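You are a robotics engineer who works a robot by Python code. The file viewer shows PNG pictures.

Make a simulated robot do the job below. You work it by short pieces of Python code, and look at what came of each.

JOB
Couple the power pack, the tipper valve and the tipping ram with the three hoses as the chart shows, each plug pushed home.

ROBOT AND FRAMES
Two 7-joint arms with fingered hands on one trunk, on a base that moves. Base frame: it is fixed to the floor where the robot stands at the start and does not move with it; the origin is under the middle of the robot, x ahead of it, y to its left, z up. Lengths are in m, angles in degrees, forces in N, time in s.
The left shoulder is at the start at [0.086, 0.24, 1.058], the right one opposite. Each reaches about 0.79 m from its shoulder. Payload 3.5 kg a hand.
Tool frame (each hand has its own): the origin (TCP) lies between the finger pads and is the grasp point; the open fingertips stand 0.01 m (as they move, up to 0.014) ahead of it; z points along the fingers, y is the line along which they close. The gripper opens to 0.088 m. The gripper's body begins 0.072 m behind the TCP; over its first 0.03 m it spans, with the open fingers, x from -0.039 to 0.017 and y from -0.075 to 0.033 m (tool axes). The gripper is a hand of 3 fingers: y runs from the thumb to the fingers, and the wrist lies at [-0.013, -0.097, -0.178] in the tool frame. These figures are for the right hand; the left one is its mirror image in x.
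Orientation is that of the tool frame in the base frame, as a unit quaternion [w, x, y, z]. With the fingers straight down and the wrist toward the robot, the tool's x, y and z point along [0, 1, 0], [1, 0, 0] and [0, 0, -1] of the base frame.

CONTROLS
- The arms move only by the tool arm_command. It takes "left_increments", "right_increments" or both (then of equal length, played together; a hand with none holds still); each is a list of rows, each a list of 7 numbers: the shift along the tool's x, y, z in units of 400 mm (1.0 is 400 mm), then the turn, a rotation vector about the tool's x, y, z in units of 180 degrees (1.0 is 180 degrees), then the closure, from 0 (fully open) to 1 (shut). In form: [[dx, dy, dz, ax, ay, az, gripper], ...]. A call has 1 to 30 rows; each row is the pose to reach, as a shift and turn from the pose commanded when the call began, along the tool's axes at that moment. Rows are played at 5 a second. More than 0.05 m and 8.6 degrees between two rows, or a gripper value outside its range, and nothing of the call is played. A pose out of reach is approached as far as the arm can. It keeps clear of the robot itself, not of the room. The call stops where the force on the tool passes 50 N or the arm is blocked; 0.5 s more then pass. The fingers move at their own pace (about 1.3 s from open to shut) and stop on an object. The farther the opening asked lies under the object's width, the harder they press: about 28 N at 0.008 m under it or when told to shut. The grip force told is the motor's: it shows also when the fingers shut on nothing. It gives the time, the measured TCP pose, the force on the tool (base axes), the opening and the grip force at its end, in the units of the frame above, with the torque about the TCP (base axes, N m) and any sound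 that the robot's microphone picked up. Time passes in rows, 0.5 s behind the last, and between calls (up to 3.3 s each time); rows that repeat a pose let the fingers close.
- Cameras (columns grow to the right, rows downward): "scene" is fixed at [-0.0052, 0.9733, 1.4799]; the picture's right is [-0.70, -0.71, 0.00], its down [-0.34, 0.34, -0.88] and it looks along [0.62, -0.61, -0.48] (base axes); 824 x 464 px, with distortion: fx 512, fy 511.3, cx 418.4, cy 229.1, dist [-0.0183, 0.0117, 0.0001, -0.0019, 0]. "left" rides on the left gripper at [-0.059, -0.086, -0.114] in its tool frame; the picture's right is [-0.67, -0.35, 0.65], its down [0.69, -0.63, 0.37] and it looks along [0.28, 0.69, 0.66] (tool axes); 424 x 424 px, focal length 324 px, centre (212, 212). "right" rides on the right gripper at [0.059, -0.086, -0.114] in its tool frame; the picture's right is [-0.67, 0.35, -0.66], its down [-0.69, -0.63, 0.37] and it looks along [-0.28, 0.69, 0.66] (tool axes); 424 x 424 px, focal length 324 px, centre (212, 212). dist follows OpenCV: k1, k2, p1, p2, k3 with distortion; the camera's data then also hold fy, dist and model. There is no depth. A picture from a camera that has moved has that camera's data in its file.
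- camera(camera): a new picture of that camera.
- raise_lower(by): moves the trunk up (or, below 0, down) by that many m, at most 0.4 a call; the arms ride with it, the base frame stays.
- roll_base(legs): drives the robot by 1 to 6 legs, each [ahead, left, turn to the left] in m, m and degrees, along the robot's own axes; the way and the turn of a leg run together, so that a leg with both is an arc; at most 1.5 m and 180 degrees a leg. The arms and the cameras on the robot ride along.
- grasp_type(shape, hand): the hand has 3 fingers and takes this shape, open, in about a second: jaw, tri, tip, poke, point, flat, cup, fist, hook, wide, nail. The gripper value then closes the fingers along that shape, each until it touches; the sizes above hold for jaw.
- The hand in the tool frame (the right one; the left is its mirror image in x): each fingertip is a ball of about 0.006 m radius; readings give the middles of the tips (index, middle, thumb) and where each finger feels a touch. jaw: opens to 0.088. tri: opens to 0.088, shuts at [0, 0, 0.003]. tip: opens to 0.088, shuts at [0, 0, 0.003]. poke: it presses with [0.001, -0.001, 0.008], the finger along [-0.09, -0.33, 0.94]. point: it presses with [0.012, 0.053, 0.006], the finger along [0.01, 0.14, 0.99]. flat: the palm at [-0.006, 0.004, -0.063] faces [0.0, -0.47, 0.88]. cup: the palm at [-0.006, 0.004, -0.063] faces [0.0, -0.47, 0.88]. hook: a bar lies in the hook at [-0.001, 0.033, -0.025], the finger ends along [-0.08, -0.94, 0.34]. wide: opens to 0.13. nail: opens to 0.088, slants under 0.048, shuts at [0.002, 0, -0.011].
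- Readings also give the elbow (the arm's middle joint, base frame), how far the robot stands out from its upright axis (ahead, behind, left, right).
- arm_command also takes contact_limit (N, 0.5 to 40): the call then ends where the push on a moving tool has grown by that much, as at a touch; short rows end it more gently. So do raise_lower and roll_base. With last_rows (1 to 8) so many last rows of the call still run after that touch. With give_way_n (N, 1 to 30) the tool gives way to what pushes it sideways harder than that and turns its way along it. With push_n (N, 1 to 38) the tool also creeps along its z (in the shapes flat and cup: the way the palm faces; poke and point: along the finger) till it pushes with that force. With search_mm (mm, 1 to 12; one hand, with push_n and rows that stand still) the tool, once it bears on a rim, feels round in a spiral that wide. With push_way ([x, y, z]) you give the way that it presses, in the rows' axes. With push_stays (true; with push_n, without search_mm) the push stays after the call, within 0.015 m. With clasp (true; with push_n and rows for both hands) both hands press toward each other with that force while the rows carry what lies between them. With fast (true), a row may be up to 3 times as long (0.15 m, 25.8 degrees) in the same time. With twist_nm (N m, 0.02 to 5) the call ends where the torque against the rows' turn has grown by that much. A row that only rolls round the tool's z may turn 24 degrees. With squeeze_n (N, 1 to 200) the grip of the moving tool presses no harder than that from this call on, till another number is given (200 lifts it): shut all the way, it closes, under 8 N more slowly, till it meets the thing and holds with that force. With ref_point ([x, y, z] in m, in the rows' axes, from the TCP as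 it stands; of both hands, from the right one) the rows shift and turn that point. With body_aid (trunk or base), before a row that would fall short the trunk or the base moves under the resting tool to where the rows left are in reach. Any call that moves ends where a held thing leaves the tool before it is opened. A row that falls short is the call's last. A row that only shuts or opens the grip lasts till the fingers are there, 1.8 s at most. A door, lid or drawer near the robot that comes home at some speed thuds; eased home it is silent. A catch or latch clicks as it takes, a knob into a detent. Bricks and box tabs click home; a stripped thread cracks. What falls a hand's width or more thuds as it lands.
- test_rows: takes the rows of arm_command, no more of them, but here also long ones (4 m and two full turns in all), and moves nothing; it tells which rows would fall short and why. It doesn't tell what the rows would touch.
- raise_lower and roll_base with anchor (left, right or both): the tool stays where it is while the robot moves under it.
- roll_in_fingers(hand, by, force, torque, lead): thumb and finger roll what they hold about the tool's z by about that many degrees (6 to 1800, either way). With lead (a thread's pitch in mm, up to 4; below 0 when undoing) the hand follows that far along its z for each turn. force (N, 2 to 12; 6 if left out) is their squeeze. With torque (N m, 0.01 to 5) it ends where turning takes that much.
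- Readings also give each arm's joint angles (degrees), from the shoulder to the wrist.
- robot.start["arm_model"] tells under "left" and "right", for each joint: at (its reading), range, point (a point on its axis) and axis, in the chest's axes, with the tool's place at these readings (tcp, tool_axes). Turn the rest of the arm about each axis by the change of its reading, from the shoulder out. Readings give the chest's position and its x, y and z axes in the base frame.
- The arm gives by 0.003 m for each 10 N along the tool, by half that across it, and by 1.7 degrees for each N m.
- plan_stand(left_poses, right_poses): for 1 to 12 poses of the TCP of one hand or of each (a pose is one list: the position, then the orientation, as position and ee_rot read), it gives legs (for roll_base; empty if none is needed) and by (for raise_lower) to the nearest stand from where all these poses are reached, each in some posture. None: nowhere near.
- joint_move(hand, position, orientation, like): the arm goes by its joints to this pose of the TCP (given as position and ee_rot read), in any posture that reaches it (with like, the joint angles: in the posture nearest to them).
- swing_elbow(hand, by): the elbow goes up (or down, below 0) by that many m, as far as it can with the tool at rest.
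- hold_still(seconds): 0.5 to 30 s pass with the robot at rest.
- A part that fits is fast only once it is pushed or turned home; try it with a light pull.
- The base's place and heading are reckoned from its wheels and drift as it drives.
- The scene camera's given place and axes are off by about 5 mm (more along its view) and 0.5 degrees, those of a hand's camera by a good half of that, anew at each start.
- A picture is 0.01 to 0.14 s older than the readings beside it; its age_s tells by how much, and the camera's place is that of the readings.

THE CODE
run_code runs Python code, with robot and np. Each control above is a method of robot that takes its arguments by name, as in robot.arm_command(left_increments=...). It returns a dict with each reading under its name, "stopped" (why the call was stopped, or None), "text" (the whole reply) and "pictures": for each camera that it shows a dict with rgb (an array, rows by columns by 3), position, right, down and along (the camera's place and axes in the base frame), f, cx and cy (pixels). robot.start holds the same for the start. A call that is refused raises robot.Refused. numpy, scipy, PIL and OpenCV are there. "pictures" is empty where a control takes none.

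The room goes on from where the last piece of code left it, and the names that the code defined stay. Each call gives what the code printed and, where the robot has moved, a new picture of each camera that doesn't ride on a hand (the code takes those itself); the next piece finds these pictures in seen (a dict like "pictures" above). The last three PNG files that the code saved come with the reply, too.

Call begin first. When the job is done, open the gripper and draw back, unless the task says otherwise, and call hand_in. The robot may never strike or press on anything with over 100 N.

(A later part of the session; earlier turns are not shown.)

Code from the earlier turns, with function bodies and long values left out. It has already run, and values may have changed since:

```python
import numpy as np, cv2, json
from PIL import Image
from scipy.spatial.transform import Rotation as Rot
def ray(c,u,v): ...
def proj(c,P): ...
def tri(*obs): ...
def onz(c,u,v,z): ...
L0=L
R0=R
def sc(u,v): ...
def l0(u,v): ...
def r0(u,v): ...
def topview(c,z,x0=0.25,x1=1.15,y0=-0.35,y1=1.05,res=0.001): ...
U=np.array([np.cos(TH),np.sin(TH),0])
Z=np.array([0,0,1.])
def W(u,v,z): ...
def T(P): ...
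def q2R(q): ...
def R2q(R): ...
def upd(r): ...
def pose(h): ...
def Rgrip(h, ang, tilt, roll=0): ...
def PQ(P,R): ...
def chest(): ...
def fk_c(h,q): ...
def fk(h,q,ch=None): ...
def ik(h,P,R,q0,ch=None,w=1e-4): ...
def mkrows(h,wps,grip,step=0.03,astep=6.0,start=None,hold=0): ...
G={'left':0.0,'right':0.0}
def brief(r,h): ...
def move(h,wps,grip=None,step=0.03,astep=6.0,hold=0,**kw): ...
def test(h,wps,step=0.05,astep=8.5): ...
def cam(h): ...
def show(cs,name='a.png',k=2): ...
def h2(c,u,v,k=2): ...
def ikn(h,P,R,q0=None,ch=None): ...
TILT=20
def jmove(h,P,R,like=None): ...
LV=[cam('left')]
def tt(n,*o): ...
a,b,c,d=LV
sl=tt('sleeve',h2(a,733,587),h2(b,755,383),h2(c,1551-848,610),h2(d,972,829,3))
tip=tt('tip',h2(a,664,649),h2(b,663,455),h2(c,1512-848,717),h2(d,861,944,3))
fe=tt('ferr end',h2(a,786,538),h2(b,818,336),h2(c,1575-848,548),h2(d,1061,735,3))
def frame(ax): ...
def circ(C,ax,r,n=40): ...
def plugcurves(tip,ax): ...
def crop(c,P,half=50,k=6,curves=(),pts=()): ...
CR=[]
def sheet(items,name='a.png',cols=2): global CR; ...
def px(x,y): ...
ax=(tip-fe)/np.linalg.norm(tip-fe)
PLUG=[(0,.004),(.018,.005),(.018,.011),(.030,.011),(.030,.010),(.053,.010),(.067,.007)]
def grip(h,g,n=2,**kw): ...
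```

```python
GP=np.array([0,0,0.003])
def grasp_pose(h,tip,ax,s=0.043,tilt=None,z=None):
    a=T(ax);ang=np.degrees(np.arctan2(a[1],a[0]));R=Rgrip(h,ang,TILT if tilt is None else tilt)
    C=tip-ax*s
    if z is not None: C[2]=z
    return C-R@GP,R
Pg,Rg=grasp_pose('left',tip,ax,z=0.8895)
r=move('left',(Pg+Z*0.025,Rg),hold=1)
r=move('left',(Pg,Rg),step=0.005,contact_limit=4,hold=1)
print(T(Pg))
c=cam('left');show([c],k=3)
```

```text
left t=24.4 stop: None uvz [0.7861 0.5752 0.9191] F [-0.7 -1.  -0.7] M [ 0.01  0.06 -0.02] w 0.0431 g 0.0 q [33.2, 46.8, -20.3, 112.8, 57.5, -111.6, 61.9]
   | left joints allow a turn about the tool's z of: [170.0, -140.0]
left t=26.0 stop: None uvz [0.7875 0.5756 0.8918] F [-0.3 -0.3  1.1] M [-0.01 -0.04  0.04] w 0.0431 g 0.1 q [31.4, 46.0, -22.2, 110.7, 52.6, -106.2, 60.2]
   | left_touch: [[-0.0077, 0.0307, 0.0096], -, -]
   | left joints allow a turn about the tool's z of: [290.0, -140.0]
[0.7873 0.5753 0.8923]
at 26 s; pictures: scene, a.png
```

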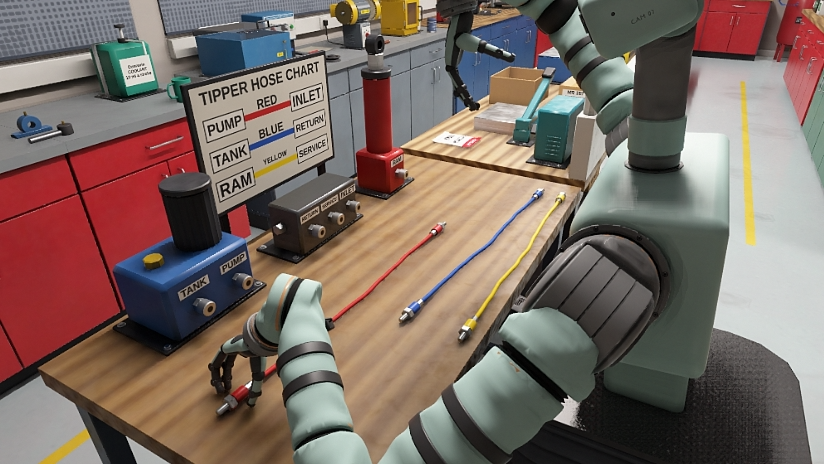

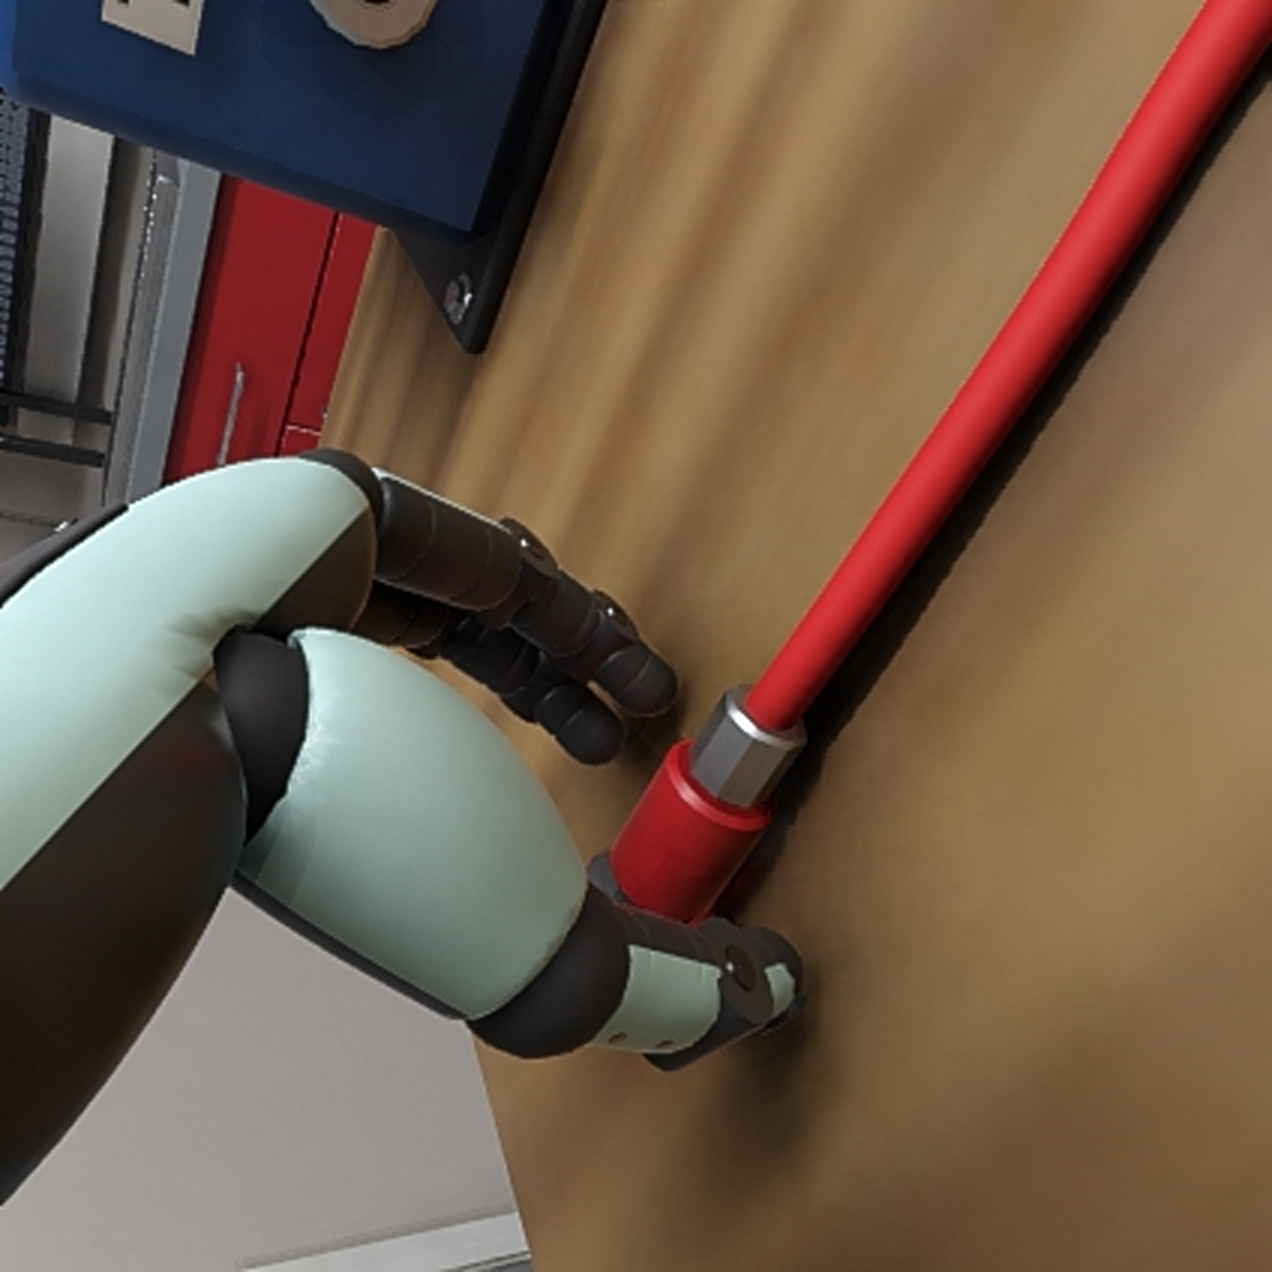

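```python
r=grip('left',1.0,3)
c=cam('left')
P,R=pose('left')
r=move('left',(P+Z*0.05,R),step=0.01,hold=2);print(r['left_fingertips'])
c2=cam('left');show([c,c2])
```

```text
left t=28.1 stop: None uvz [0.7873 0.5751 0.8916] F [-0.1  0.3  2.2] M [ 0.    0.01 -0.01] w 0.0082 g 21.4 q [31.4, 46.0, -22.3, 110.7, 52.5, -106.2, 60.2]
   | left_mean force: [0.37, 0.05, 1.77]
   | left_touch: [[-0.0032, 0.0078, 0.0042], [0.0102, 0.0054, 0.0033], [-0.0001, -0.012, 0.0032]]
   | right_mean force: [-0.15, -0.02, 0.0]
   | left joints allow a turn about the tool's z of: [290.0, -140.0]
   tips [[-0.0029, 0.0101, 0.0039], [0.0104, 0.01, 0.0029], [-0.0002, -0.0166, 0.0031]]
left t=29.9 stop: None uvz [0.7877 0.5766 0.9442] F [-0.4 -0.7 -0.7] M [ 0.    0.01 -0.01] w 0.0072 g 28.2 q [35.4, 47.3, -18.3, 113.8, 62.4, -116.7, 63.4]
   | left_mean force: [0.17, -0.68, -0.5]
   | left_touch: [[-0.0043, 0.0065, 0.004], [0.0103, 0.0055, 0.0025], [-0.0001, -0.012, 0.0034]]
   | right_mean force: [0.0, 0.05, 0.02]
   | left joints allow a turn about the tool's z of: [150.0, -140.0]
[[-0.0037, 0.0099, 0.0042], [0.0104, 0.01, 0.0029], [0.0005, -0.0152, 0.0036]]
at 30 s; pictures: scene, a.png
```

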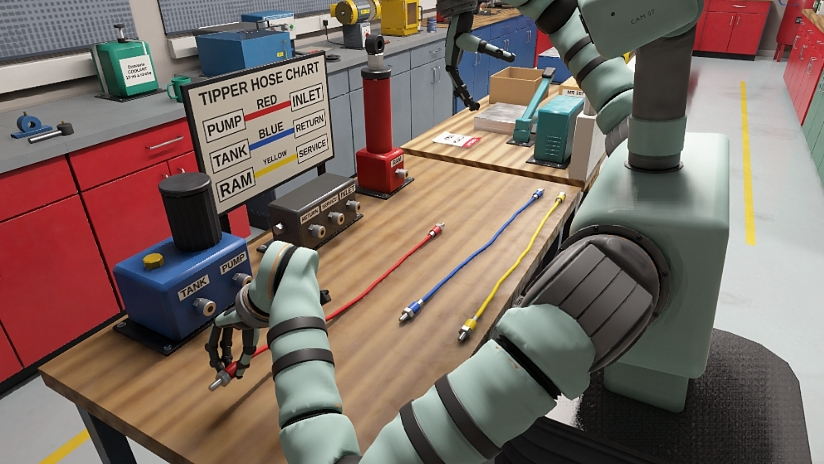

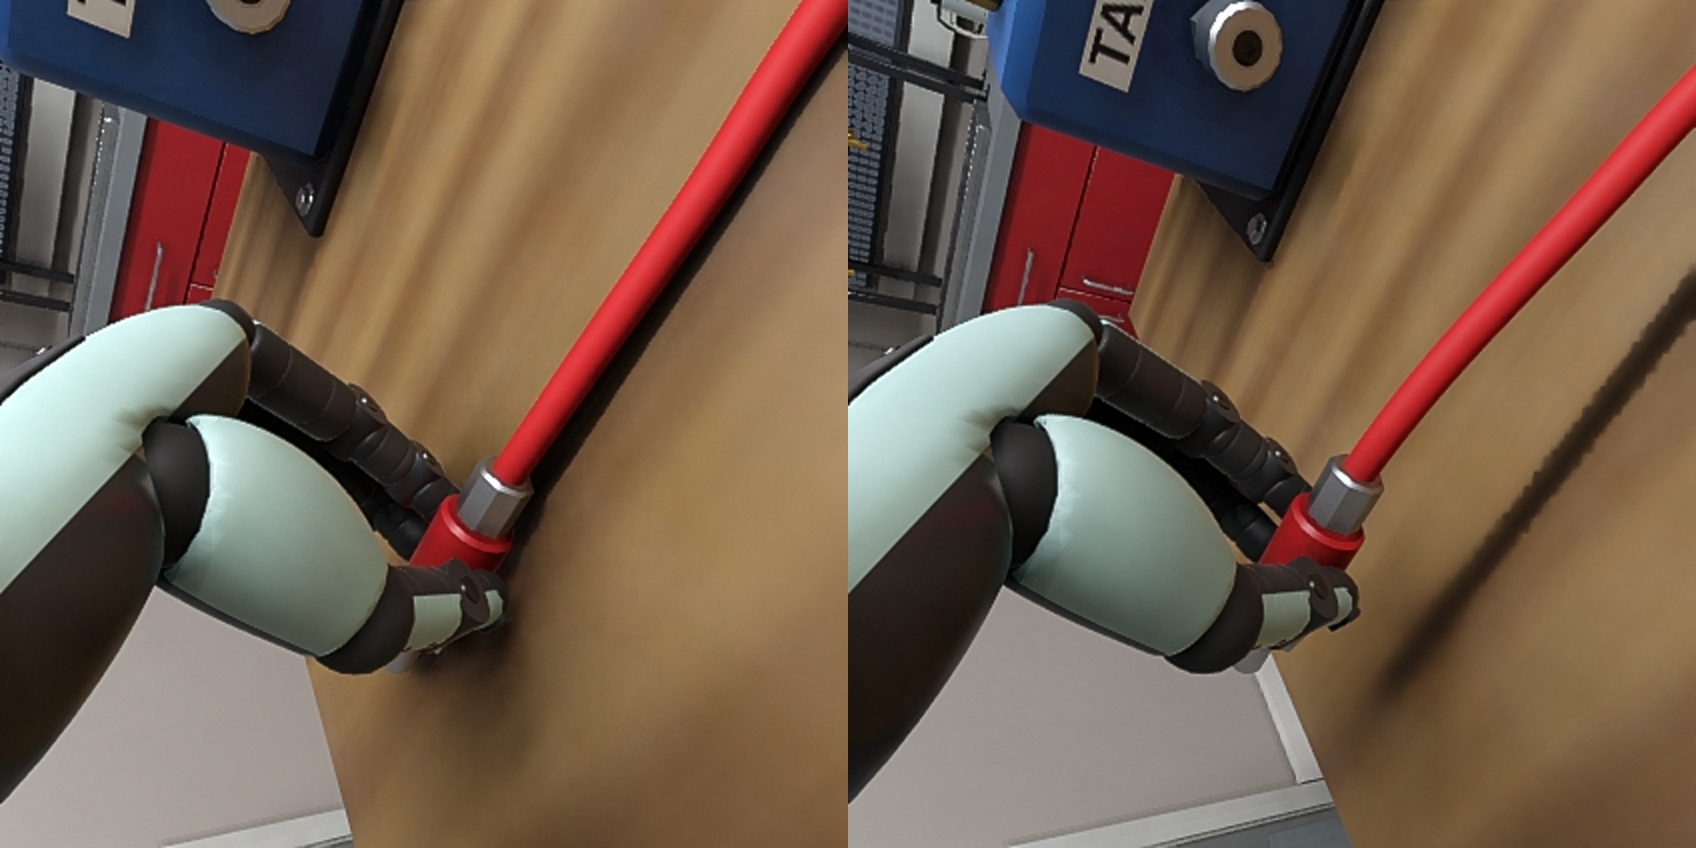

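```python
wp=[(W(.80,.50,.96),Rgrip('left',45,TILT)),(W(.84,.403,.943),Rgrip('left',0,TILT))]
test('left',wp)
r=move('left',wp,step=0.012,astep=4,hold=2);print('elbow',T(r['left_elbow']))
c=cam('left');show([c],k=3)
```

```text
every row is in reach
left fingertips at the last pose, as now bent (base frame): [[0.688, 0.618, 0.935], [0.701, 0.622, 0.941], [0.684, 0.643, 0.937]]
left t=35.7 stop: None uvz [0.8411 0.4035 0.9398] F [-0.2  0.6 -0.6] M [ 0.04 -0.02 -0.01] w 0.008 g 19.6 q [51.4, 37.7, -25.2, 86.9, 100.3, -89.2, -34.7]
   | left_mean force: [-0.09, 0.27, -0.73]
   | left_touch: [[-0.007, 0.006, 0.0045], [0.0091, 0.0061, 0.0039], [-0.0005, -0.0135, 0.0021]]
   | right_mean force: [0.1, 0.3, 0.27]
   | left joints allow a turn about the tool's z of: [200.0, -140.0]
elbow [0.5518 0.633  1.0266]
at 36 s; pictures: scene, a.png
```

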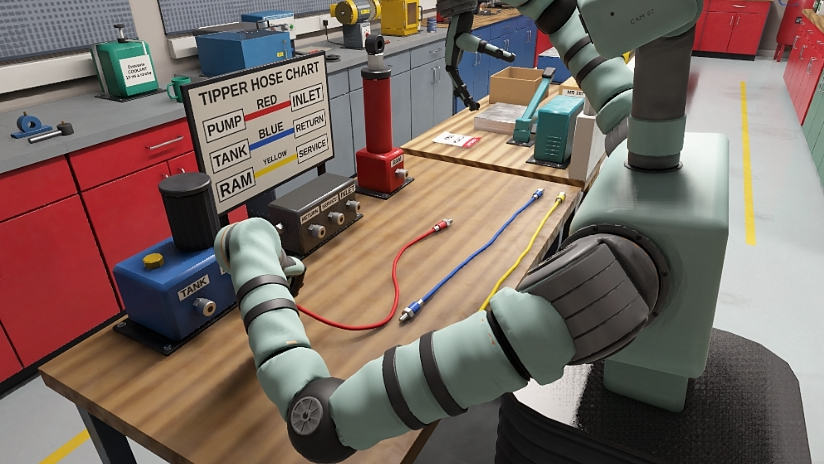

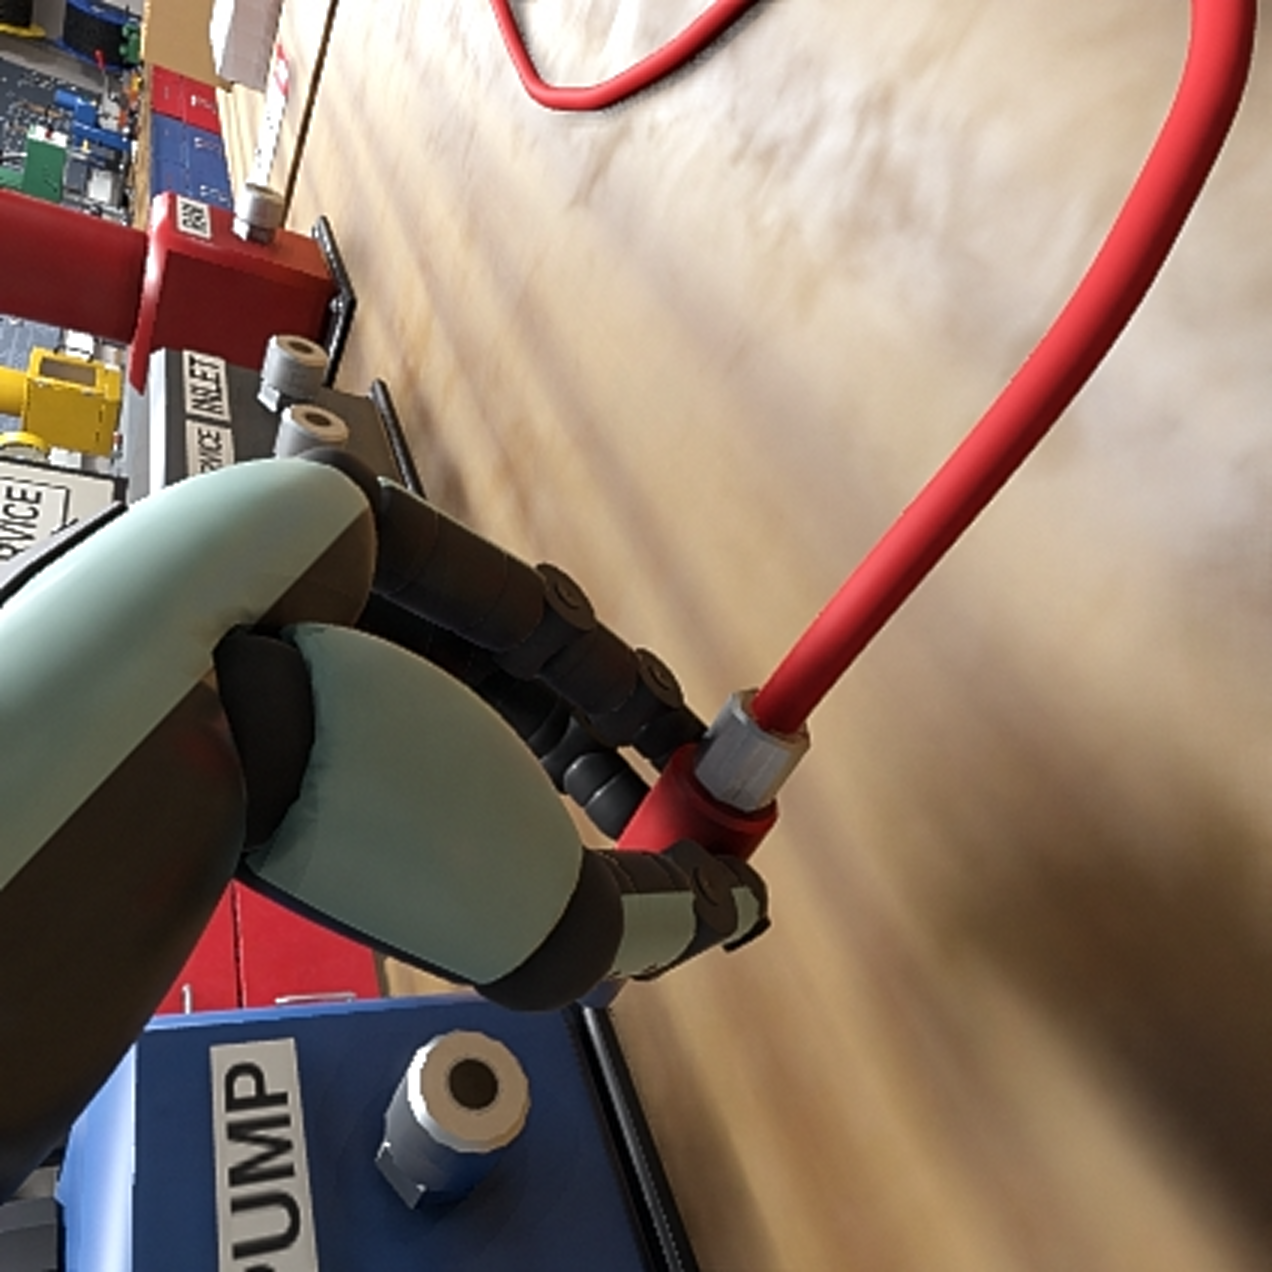

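```python
CAMP={'left':np.array([-0.059,-0.086,-0.114]),'right':np.array([0.059,-0.086,-0.114])}
CAMR={}
for h,c0 in [('left',L0),('right',R0)]:
    Rt=q2R(robot.start[h+'_ee_rot']);CAMR[h]=Rt.T@np.stack([c0['right'],c0['down'],c0['along']],1)
def handpts(h,P,R):
    m=1 if h=='right' else -1
    pts=np.array([[0,.06,.009],[0,-.057,.009],[-.024,.062,-.05],[.02,.062,-.05],[-.039,-.075,-.08],[-.039,.033,-.08],[.08,-.086,-.114],[.059,-.11,-.114],[-.06,-.097,-.178],[.04,-.097,-.178]])*[m,1,1]
    return P+pts@R.T
def lookposes(h,target,campos,pix=(160,150),rolls=range(0,360,15)):
    d=target-campos;d/=np.linalg.norm(d)
    dc=CAMR[h]@np.array([(pix[0]-212)/324.3,(pix[1]-212)/324.3,1]);dc/=np.linalg.norm(dc)
    Rb=Rot.align_vectors([d],[dc])[0].as_matrix();out=[]
    for ro in rolls:
        R=Rot.from_rotvec(d*np.radians(ro)).as_matrix()@Rb;P=campos-R@CAMP[h]
        if R[2,2]>0.3: continue
        q,e=ikn(h,P,R)
        if e>0.002: continue
        hp=np.array([T(x) for x in handpts(h,P,R)]);pts=fk(h,q)[2]
        out.append(dict(P=P,R=R,q=q,ro=ro))
        print(len(out)-1,'q',np.round(q),'tcp',T(P),'zmin %.3f umax %.3f v %.3f..%.3f'%(hp[:,2].min(),hp[:,0].max(),hp[:,1].min(),hp[:,1].max()),'elb',np.round(T(pts[3]),2))
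    return out
o=lookposes('right',W(.90,.403,.94),W(.84,.16,1.03))
```

```text
0 q [  57.   34.  -48.   91. -105.   30.    9.] tcp [0.8564 0.3136 1.0332] zmin 0.962 umax 0.880 v 0.119..0.356 elb [ 0.58 -0.08  1.03]
1 q [  60.   34.  -48.   90. -109.   33.   28.] tcp [0.8711 0.3112 1.0365] zmin 0.977 umax 0.901 v 0.124..0.357 elb [ 0.59 -0.08  1.04]
2 q [  63.   33.  -47.   86. -110.   37.   42.] tcp [0.8859 0.3074 1.0361] zmin 0.992 umax 0.920 v 0.127..0.357 elb [ 0.59 -0.07  1.06]
3 q [  66.   31.  -46.   82. -108.   42.   52.] tcp [0.8998 0.3024 1.032 ] zmin 1.006 umax 0.936 v 0.130..0.355 elb [ 0.6  -0.06  1.07]
4 q [  68.   30.  -45.   76. -106.   47.   60.] tcp [0.9118 0.2967 1.0244] zmin 1.011 umax 0.946 v 0.132..0.352 elb [ 0.61 -0.05  1.07]
5 q [  70.   27.  -43.   68. -104.   52.   67.] tcp [0.9211 0.2905 1.014 ] zmin 1.008 umax 0.951 v 0.132..0.348 elb [ 0.61 -0.03  1.08]
6 q [  72.   25.  -41.   60. -102.   58.   72.] tcp [0.9271 0.2843 1.0013] zmin 0.986 umax 0.950 v 0.132..0.344 elb [ 0.62 -0.02  1.08]
7 q [  73.   22.  -39.   51. -100.   64.   77.] tcp [0.9293 0.2786 0.9873] zmin 0.964 umax 0.943 v 0.130..0.338 elb [ 0.62 -0.    1.09]
8 q [ 75.  19. -36.  41. -99.  69.  82.] tcp [0.9277 0.2737 0.9729] zmin 0.945 umax 0.943 v 0.118..0.333 elb [0.62 0.02 1.09]
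9 q [ 77.  16. -33.  29. -99.  75.  85.] tcp [0.9222 0.2699 0.9591] zmin 0.929 umax 0.959 v 0.104..0.328 elb [0.63 0.03 1.1 ]
10 q [  81.   12.  -27.   14. -101.   81.   87.] tcp [0.9134 0.2676 0.9468] zmin 0.917 umax 0.968 v 0.092..0.323 elb [0.63 0.06 1.12]
11 q [  81.   16.  -91.   15. -161.  -80.  -18.] tcp [0.8734 0.27   0.9268] zmin 0.915 umax 0.955 v 0.068..0.316 elb [0.62 0.05 1.1 ]
12 q [  79.   22.  -91.   29. -161.  -72.   -9.] tcp [0.8585 0.2738 0.9272] zmin 0.922 umax 0.941 v 0.066..0.316 elb [0.62 0.01 1.1 ]
13 q [  78.   27.  -90.   41. -161.  -64.   -0.] tcp [0.8447 0.2788 0.9313] zmin 0.906 umax 0.925 v 0.068..0.318 elb [ 0.62 -0.02  1.1 ]
14 q [  76.   31.  -89.   51. -161.  -57.    9.] tcp [0.8327 0.2845 0.9388] zmin 0.894 umax 0.914 v 0.074..0.321 elb [ 0.62 -0.04  1.09]
15 q [  52.   21.  -32.   59.  -83.   67. -160.] tcp [0.8234 0.2907 0.9493] zmin 0.890 umax 0.901 v 0.082..0.325 elb [ 0.56 -0.03  0.99]
16 q [  48.   23.  -33.   68.  -82.   60. -140.] tcp [0.8174 0.2969 0.962 ] zmin 0.891 umax 0.886 v 0.093..0.329 elb [ 0.55 -0.04  0.98]
at 36 s; pictures: none, as the robot has not moved
```

```python
o=lookposes('right',W(.90,.403,.94),W(.83,.125,1.03),rolls=range(0,360,15))
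```

```text
0 q [  52.   38.  -44.   96. -100.   30.    4.] tcp [0.8471 0.2783 1.0394] zmin 0.968 umax 0.870 v 0.085..0.322 elb [ 0.56 -0.11  1.02]
1 q [  56.   38.  -44.   95. -105.   32.   24.] tcp [0.8618 0.2757 1.0428] zmin 0.983 umax 0.891 v 0.088..0.323 elb [ 0.57 -0.11  1.04]
2 q [  59.   38.  -44.   92. -106.   36.   39.] tcp [0.8766 0.2718 1.0424] zmin 0.998 umax 0.911 v 0.092..0.323 elb [ 0.58 -0.1   1.05]
3 q [  61.   37.  -43.   88. -105.   41.   51.] tcp [0.8905 0.2669 1.0382] zmin 1.010 umax 0.926 v 0.094..0.321 elb [ 0.59 -0.09  1.06]
4 q [  64.   35.  -42.   82. -103.   47.   59.] tcp [0.9025 0.2614 1.0305] zmin 1.011 umax 0.937 v 0.095..0.318 elb [ 0.59 -0.08  1.06]
5 q [  66.   33.  -40.   75. -101.   52.   66.] tcp [0.9119 0.2556 1.0199] zmin 1.012 umax 0.942 v 0.095..0.314 elb [ 0.6  -0.07  1.07]
6 q [ 67.  31. -39.  67. -99.  58.  73.] tcp [0.918  0.2499 1.0071] zmin 0.990 umax 0.941 v 0.094..0.309 elb [ 0.61 -0.05  1.07]
7 q [ 69.  28. -37.  59. -98.  64.  78.] tcp [0.9203 0.2448 0.9928] zmin 0.968 umax 0.934 v 0.091..0.304 elb [ 0.61 -0.04  1.08]
8 q [ 70.  25. -35.  51. -97.  69.  84.] tcp [0.9187 0.2404 0.9783] zmin 0.948 umax 0.934 v 0.079..0.299 elb [ 0.62 -0.03  1.08]
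9 q [ 71.  23. -33.  42. -97.  75.  89.] tcp [0.9134 0.2372 0.9643] zmin 0.932 umax 0.949 v 0.066..0.294 elb [ 0.62 -0.01  1.08]
10 q [ 72.  21. -31.  35. -96.  79.  95.] tcp [0.9047 0.2354 0.9518] zmin 0.920 umax 0.959 v 0.055..0.290 elb [0.62 0.   1.08]
11 q [ 72.  19. -29.  29. -96.  83. 103.] tcp [0.8931 0.2351 0.9418] zmin 0.914 umax 0.962 v 0.046..0.287 elb [0.62 0.01 1.08]
12 q [ 70.  18. -28.  28. -95.  85. 113.] tcp [0.8795 0.2363 0.9349] zmin 0.913 umax 0.958 v 0.039..0.285 elb [0.62 0.01 1.07]
13 q [  80.   27.  -91.   32. -161.  -73.  -23.] tcp [0.8648 0.2389 0.9315] zmin 0.918 umax 0.947 v 0.035..0.285 elb [ 0.63 -0.01  1.11]
14 q [  77.   30.  -89.   40. -161.  -69.  -13.] tcp [0.85   0.2427 0.932 ] zmin 0.926 umax 0.933 v 0.034..0.285 elb [ 0.62 -0.03  1.1 ]
15 q [  75.   34.  -87.   48. -161.  -64.   -2.] tcp [0.8361 0.2476 0.9362] zmin 0.909 umax 0.916 v 0.037..0.287 elb [ 0.61 -0.05  1.1 ]
16 q [  73.   37.  -86.   56. -161.  -58.    7.] tcp [0.8241 0.2531 0.9438] zmin 0.897 umax 0.906 v 0.043..0.290 elb [ 0.61 -0.07  1.09]
17 q [  48.   25.  -30.   64.  -81.   68. -162.] tcp [0.8147 0.2589 0.9545] zmin 0.893 umax 0.893 v 0.051..0.294 elb [ 0.55 -0.06  0.98]
18 q [  44.   26.  -31.   72.  -80.   62. -142.] tcp [0.8087 0.2646 0.9673] zmin 0.895 umax 0.878 v 0.062..0.298 elb [ 0.54 -0.07  0.97]
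at 36 s; pictures: none, as the robot has not moved
```

```python
k=o[1]
r=jmove('right',k['P']+W(-.12,-.08,.12),k['R'])
r=move('right',(k['P'],k['R']),grip=0.9,step=0.02,hold=2);print(T(r['right_elbow']))
cr=cam('right');cl=cam('left');show([cr],k=3)
```

```text
right t=40.1 stop: None uvz [0.7425 0.1958 1.1621] F [-0.2 -0.7 -0.7] M [-0.02 -0.03 -0.02] w 0.0878 g 0.1 q [67.5, 76.7, -52.0, 130.9, -105.5, 19.7, 64.1]
   | left_touch: [[-0.0011, 0.0084, 0.0043], [0.0074, 0.0074, 0.0034], [0.0018, -0.0112, 0.0024]]
elbow [ 0.5007 -0.2227  1.1926]
right t=42.6 stop: None uvz [0.86   0.2756 1.043 ] F [ 0.5  0.2 -0.9] M [0.   0.   0.01] w 0.008 g 0.1 q [69.6, 48.4, -66.2, 97.0, -88.7, 12.4, 33.4]
   | left_mean force: [0.01, 0.07, -0.63]
   | left_touch: [[-0.0007, 0.0081, 0.0038], [0.0093, 0.0073, 0.0046], [0.0017, -0.012, 0.0031]]
   | right_mean force: [0.75, 0.05, -0.05]
   | right joints allow a turn about the tool's z of: [140.0, 0.0]
[ 0.5858 -0.1277  1.1099]
at 43 s; pictures: scene, a.png
```

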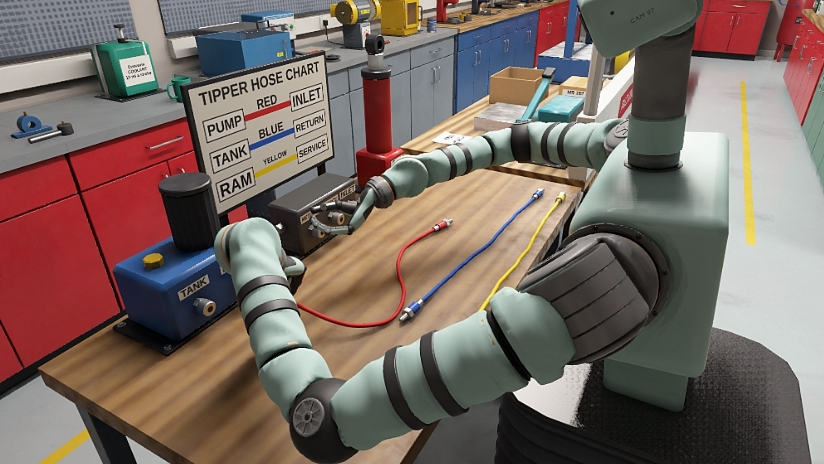

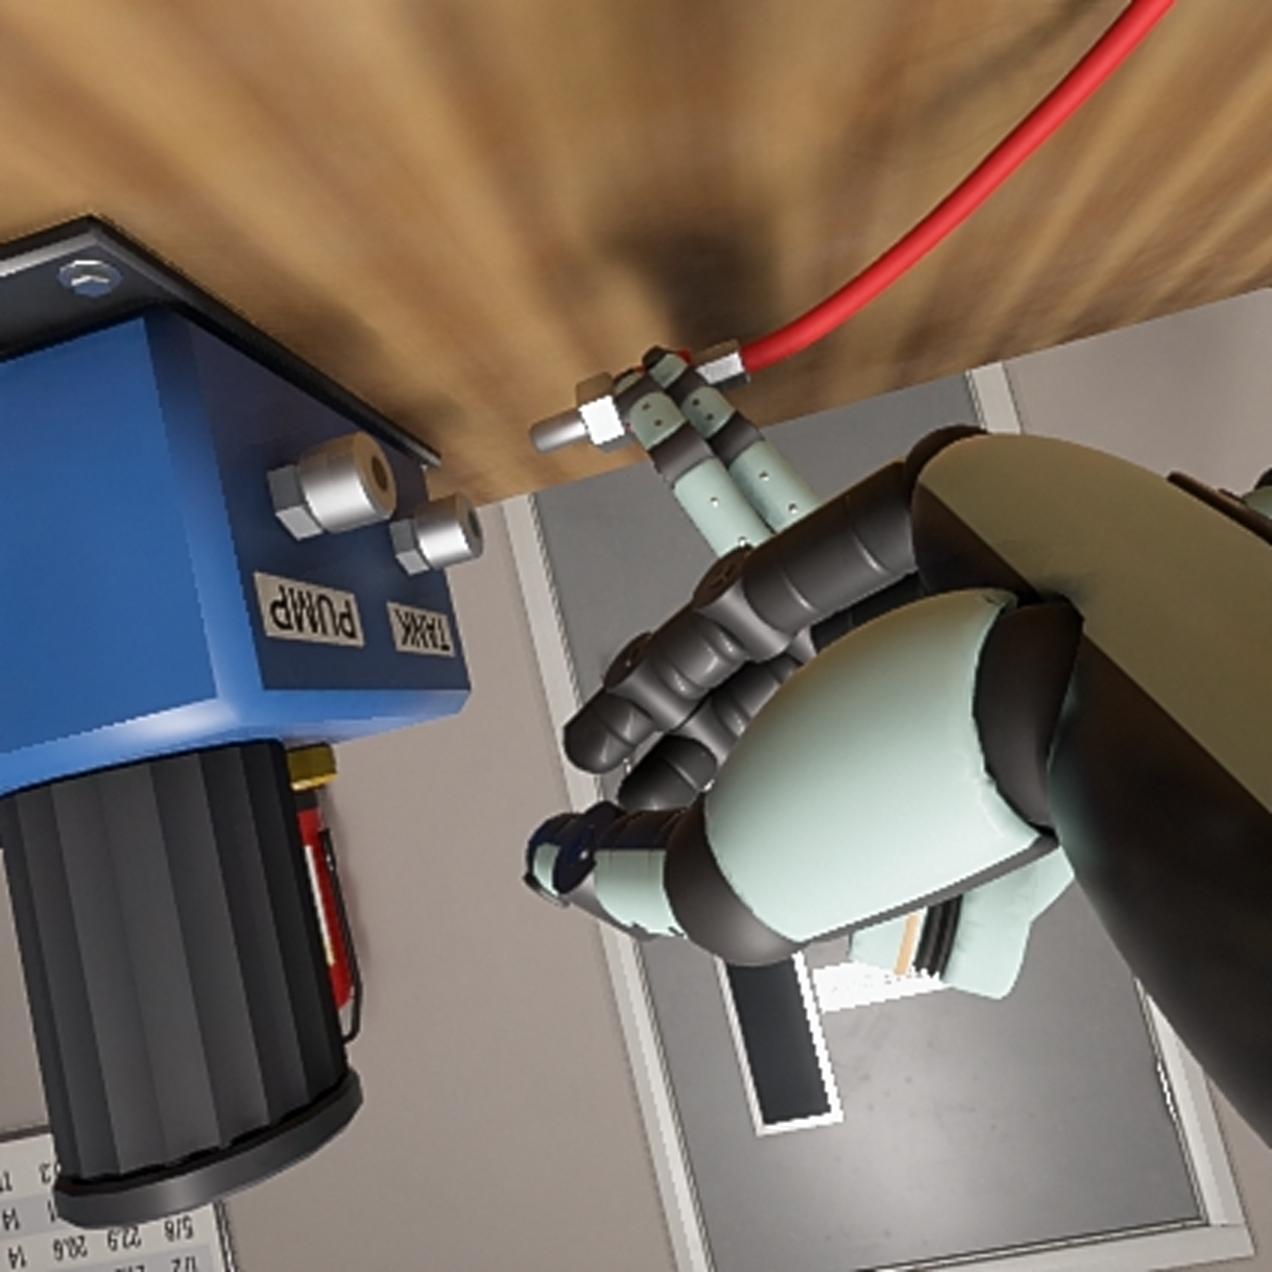

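```python
P,R=pose('left')
C=P+R@GP;a0=R@np.array([np.cos(np.radians(TILT)),0,np.sin(np.radians(TILT))]);tp=C+a0*0.043
pump,e=tri(h2(LV[2],1345-848,178),h2(cl,472,1084,3));print(T(pump),e)
sheet([crop(cl,C,50,8,plugcurves(tp,a0)),crop(cl,pump,50,8,[circ(pump,U,.012),circ(pump,U,.005)]),crop(cr,C+a0*.008,50,8,plugcurves(tp,a0)),crop(cr,pump,50,8,[circ(pump,U,.012),circ(pump,U,.005)])])
```

```text
[0.9336 0.3982 0.9391] [0.003 0.003]
at 43 s; pictures: a.png
```

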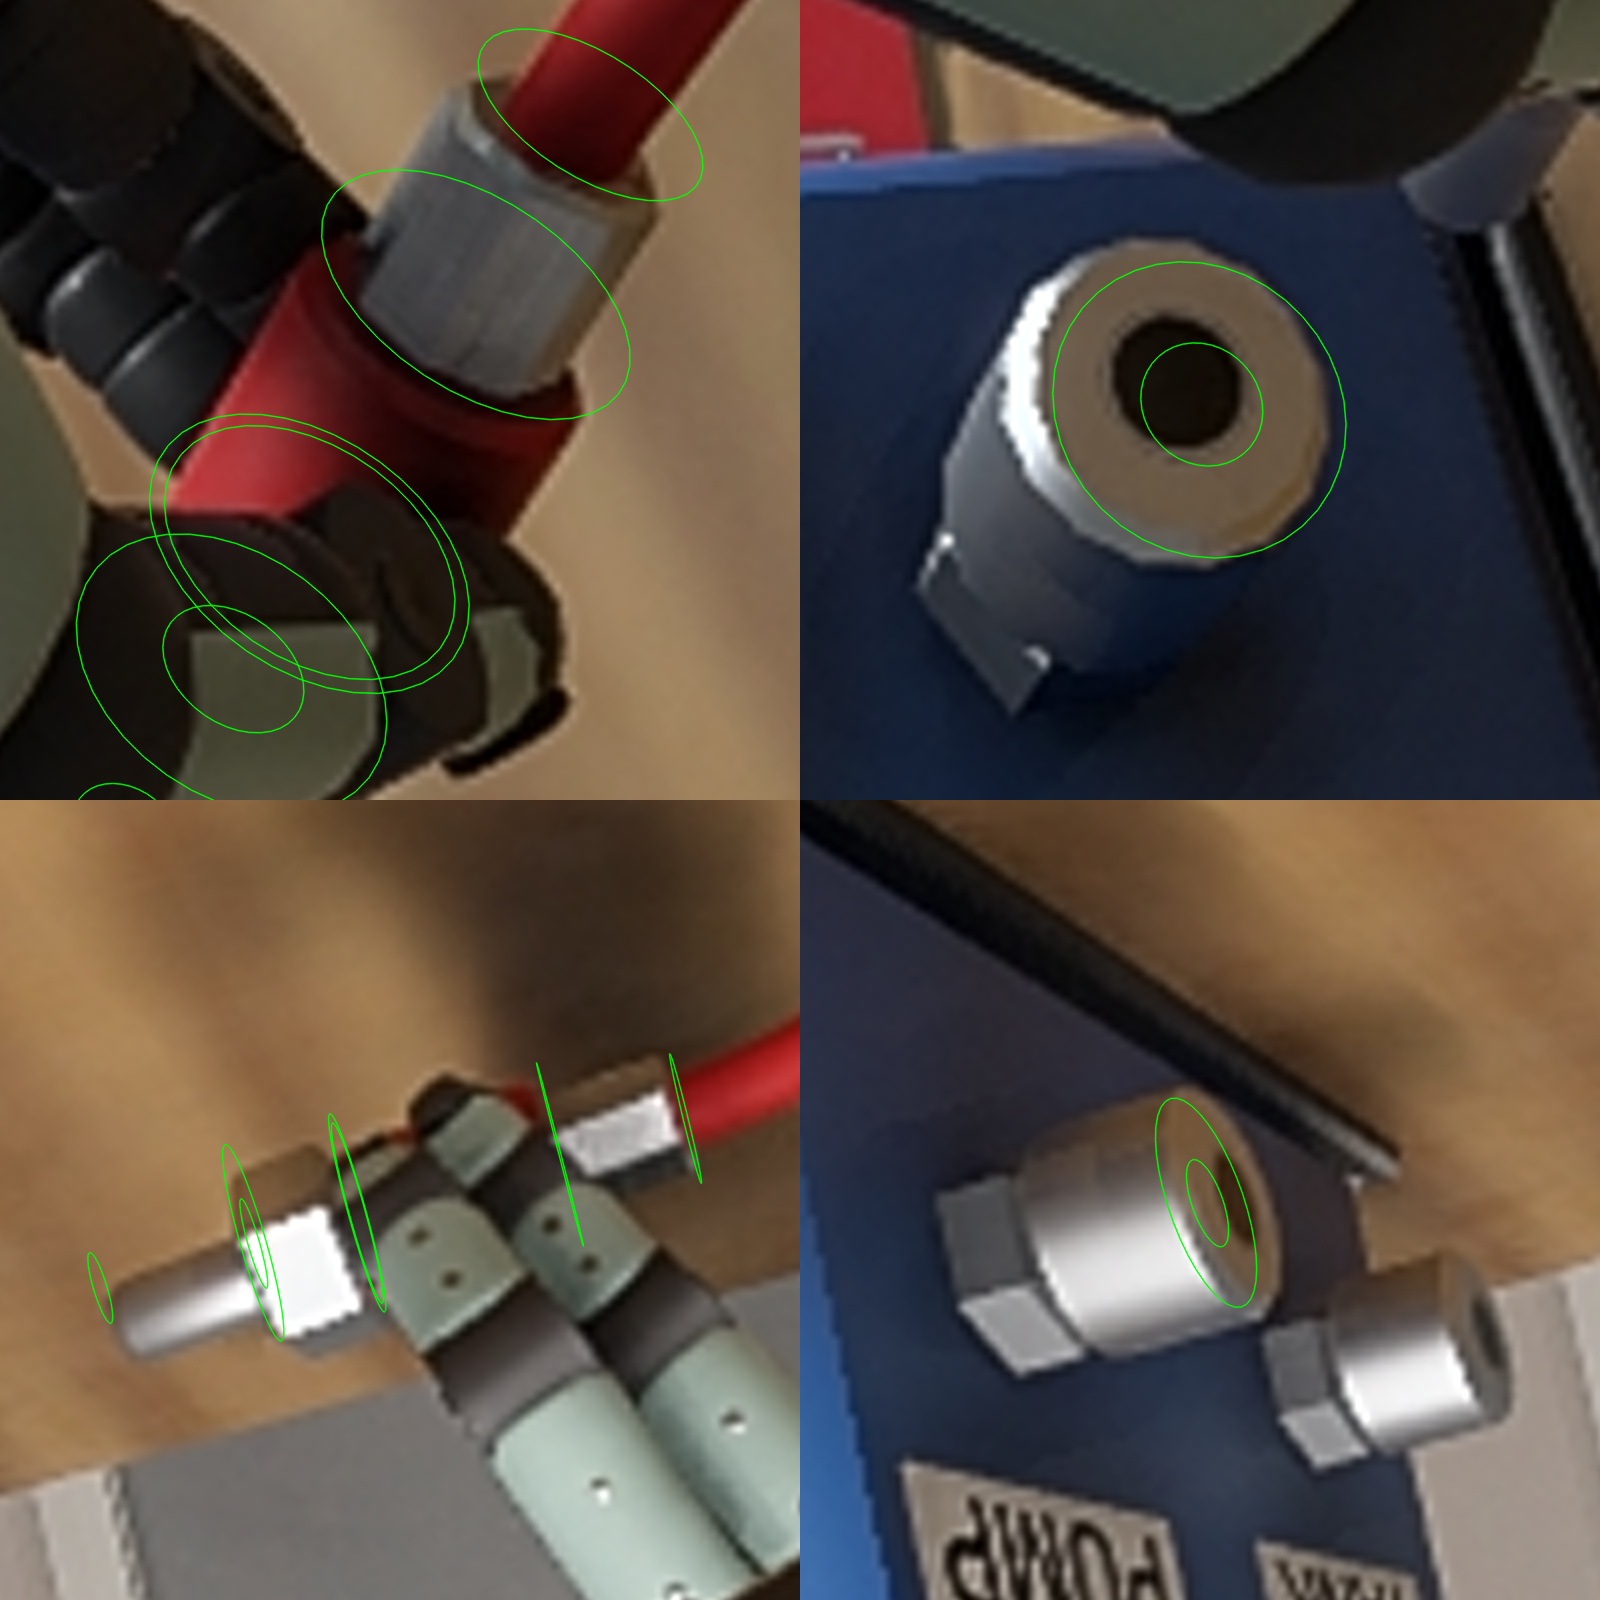

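```python
S=tt('sock',px(1179,382),px(1232,1196))
F=tt('ferr',px(564,140),px(680,1112))
Tp=tt('tip',px(1463,180),px(124,1325))
a1=(Tp-F)/np.linalg.norm(Tp-F);print(T(a1),np.linalg.norm(Tp-F))
PLUG=[(0,.004),(.001,.005),(.017,.005),(.017,.011),(.028,.011),(.028,.010),(.051,.010),(.065,.007)]
sheet([crop(cl,Tp-a1*.03,66,6,plugcurves(Tp,a1)),crop(cl,S,66,6,[circ(S,U,.0115),circ(S,U,.005),circ(S+U*.002,U,.013),circ(S+U*.02,U,.013)]),crop(cr,Tp-a1*.03,66,6,plugcurves(Tp,a1)),crop(cr,S,66,6,[circ(S,U,.0115),circ(S,U,.005),circ(S+U*.002,U,.013),circ(S+U*.02,U,.013)])])
```

```text
sock [0.9308 0.3972 0.9406] [1.2 1.2]
ferr [0.8187 0.4026 0.9362] [1.1 1.1]
tip [0.8845 0.4096 0.9399] [1. 1.]
[0.9928 0.1051 0.057 ] 0.06625648840641302
at 43 s; pictures: a.png
```

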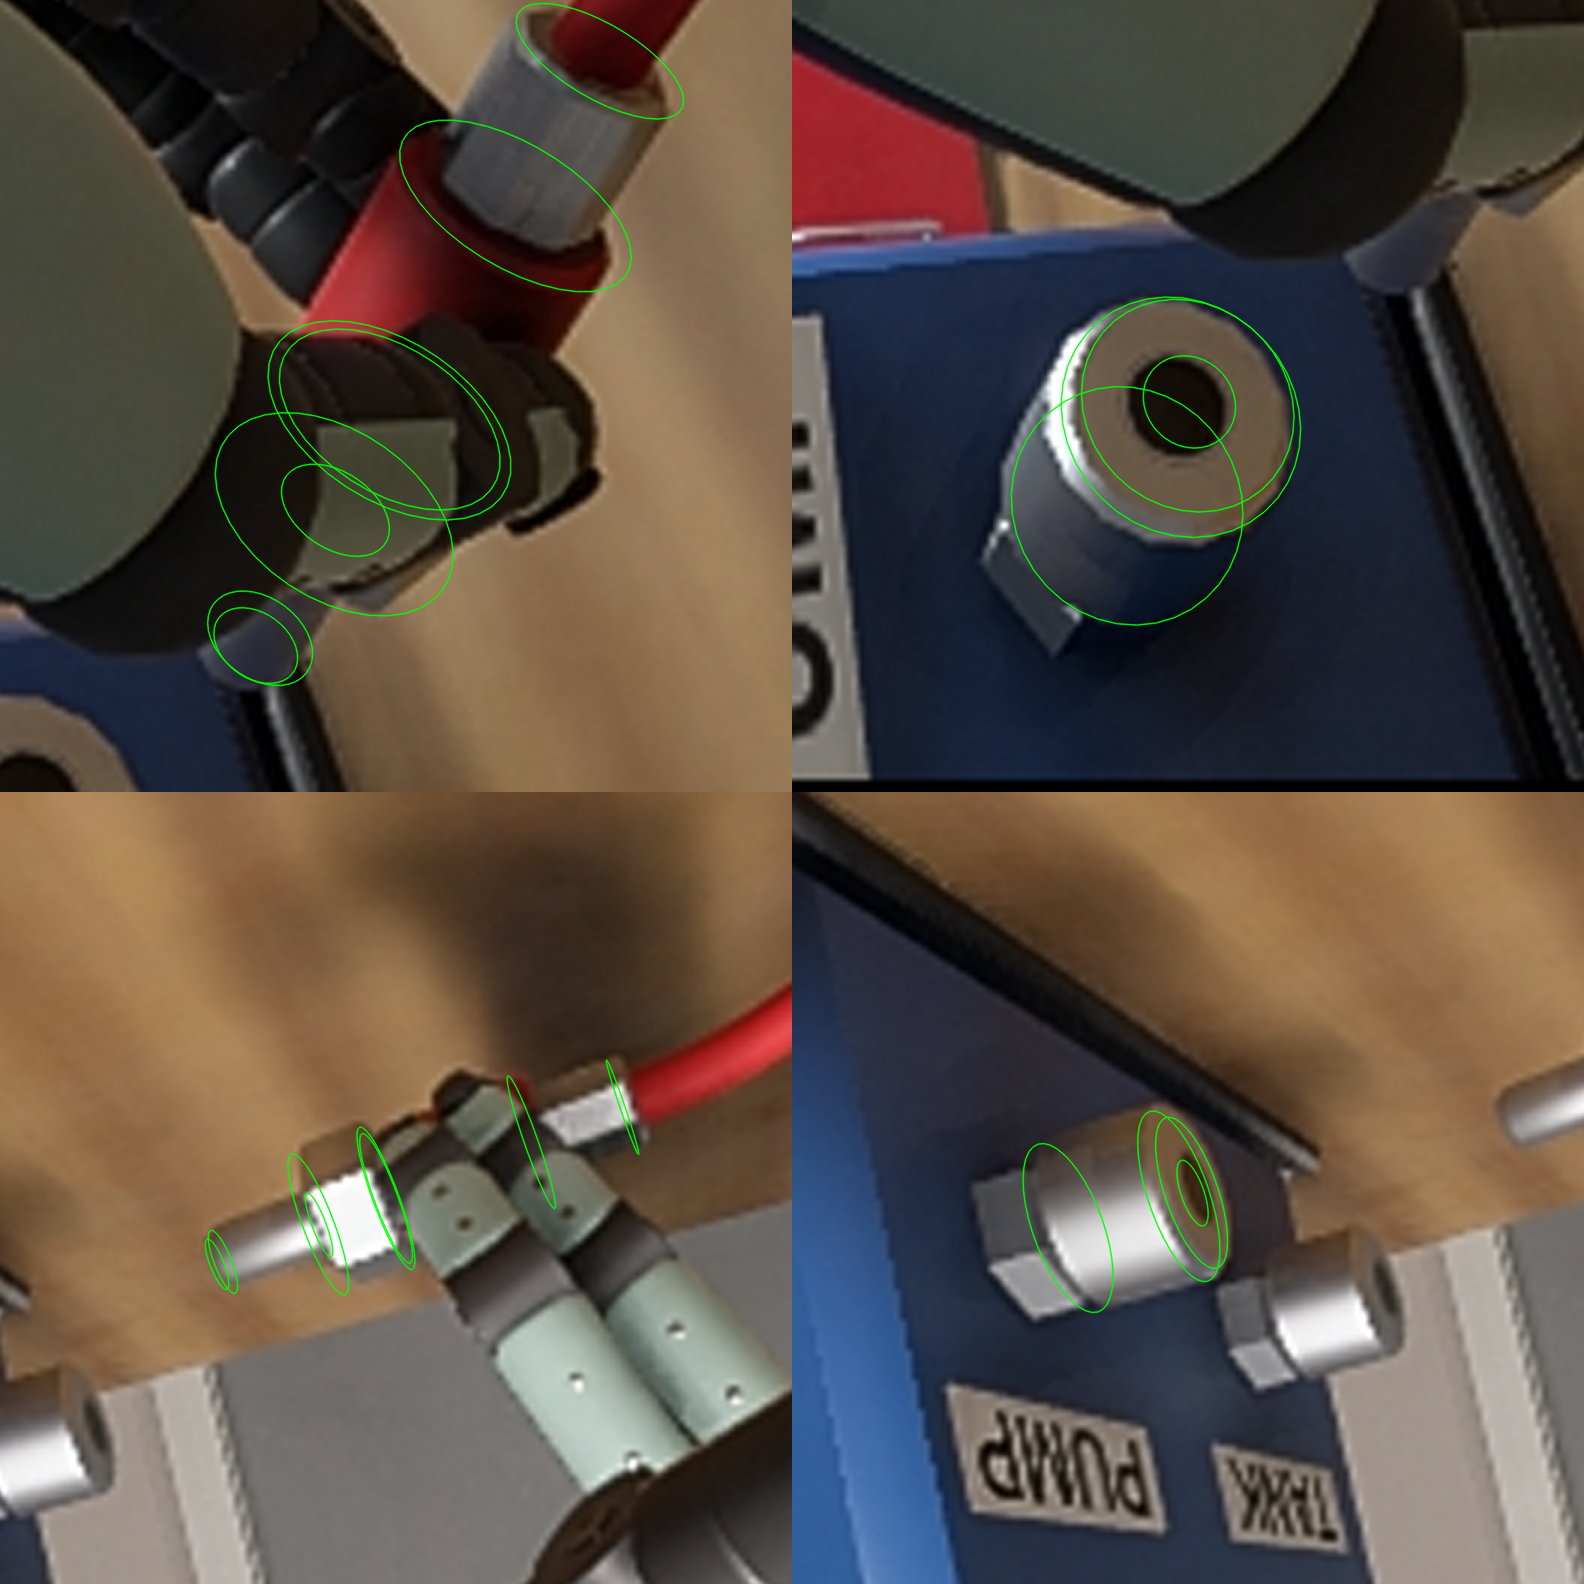

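```python
for cc,uv1,uv2 in [(LV[2],h2(LV[2],1279-848,322),h2(LV[2],1345-848,178))]:
    A,B=T(onz(*uv1,.94)),T(onz(*uv2,.94));print(A,B,np.degrees(np.arctan2(-(A-B)[0],(A-B)[1])))
HELD={}
def sethold(h,tip,ax):
    P,R=pose(h);HELD[h]=(R.T@(tip-P),R.T@ax);print('held',HELD[h])
def aligned(h,S,gap,A=None,R=None):
    A=U if A is None else A
    t,a=HELD[h]
    if R is None: R=pose(h)[1]
    Rn=Rot.align_vectors([A],[R@a])[0].as_matrix()@R
    return S-A*gap-Rn@t,Rn
sethold('left',Tp,a1)
r=move('left',aligned('left',S,0.012),step=0.008,astep=2,hold=2)
cr=cam('right');cl=cam('left')
def held(h):
    P,R=pose(h);t,a=HELD[h];return P+R@t,R@a
def sockc(S,A=None):
    A=U if A is None else A
    return [circ(S,A,.0115),circ(S,A,.005)]
def check(h,S,cams,ov=True):
    tp,a=held(h);print('pred tip-sock',T(tp-S),'axis',T(a))
    sheet([crop(c,tp-a*.022,66,6,(plugcurves(tp,a)[:2]+plugcurves(tp,a)[-1:]+sockc(S)) if o else []) for o in ([True,False] if ov else [False]) for c in cams])
check('left',S,[cl,cr])
```

```text
[0.9318 0.4911 0.94  ] [0.9304 0.4033 0.94  ] -0.8511273477399763
held (array([ 0.0418, -0.0064,  0.0143]), array([ 0.9526, -0.1029,  0.2863]))
left t=44.4 stop: None uvz [0.8744 0.3949 0.9428] F [ 0.4  0.6 -0.8] M [0.   0.   0.01] w 0.0076 g 27.5 q [60.2, 32.4, -25.5, 69.0, 107.4, -95.7, -44.2]
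   | left_mean force: [0.18, -0.26, -0.42]
   | left_touch: [[-0.0042, 0.0061, 0.0031], [0.0099, 0.0091, 0.0033], [0.0049, -0.0107, 0.0022]]
   | right_mean force: [0.14, 0.27, 0.1]
   | left joints allow a turn about the tool's z of: [70.0, -170.0]
pred tip-sock [-0.0118 -0.0006  0.0005] axis [ 1.     -0.004   0.0002]
at 44 s; pictures: scene, a.png
```

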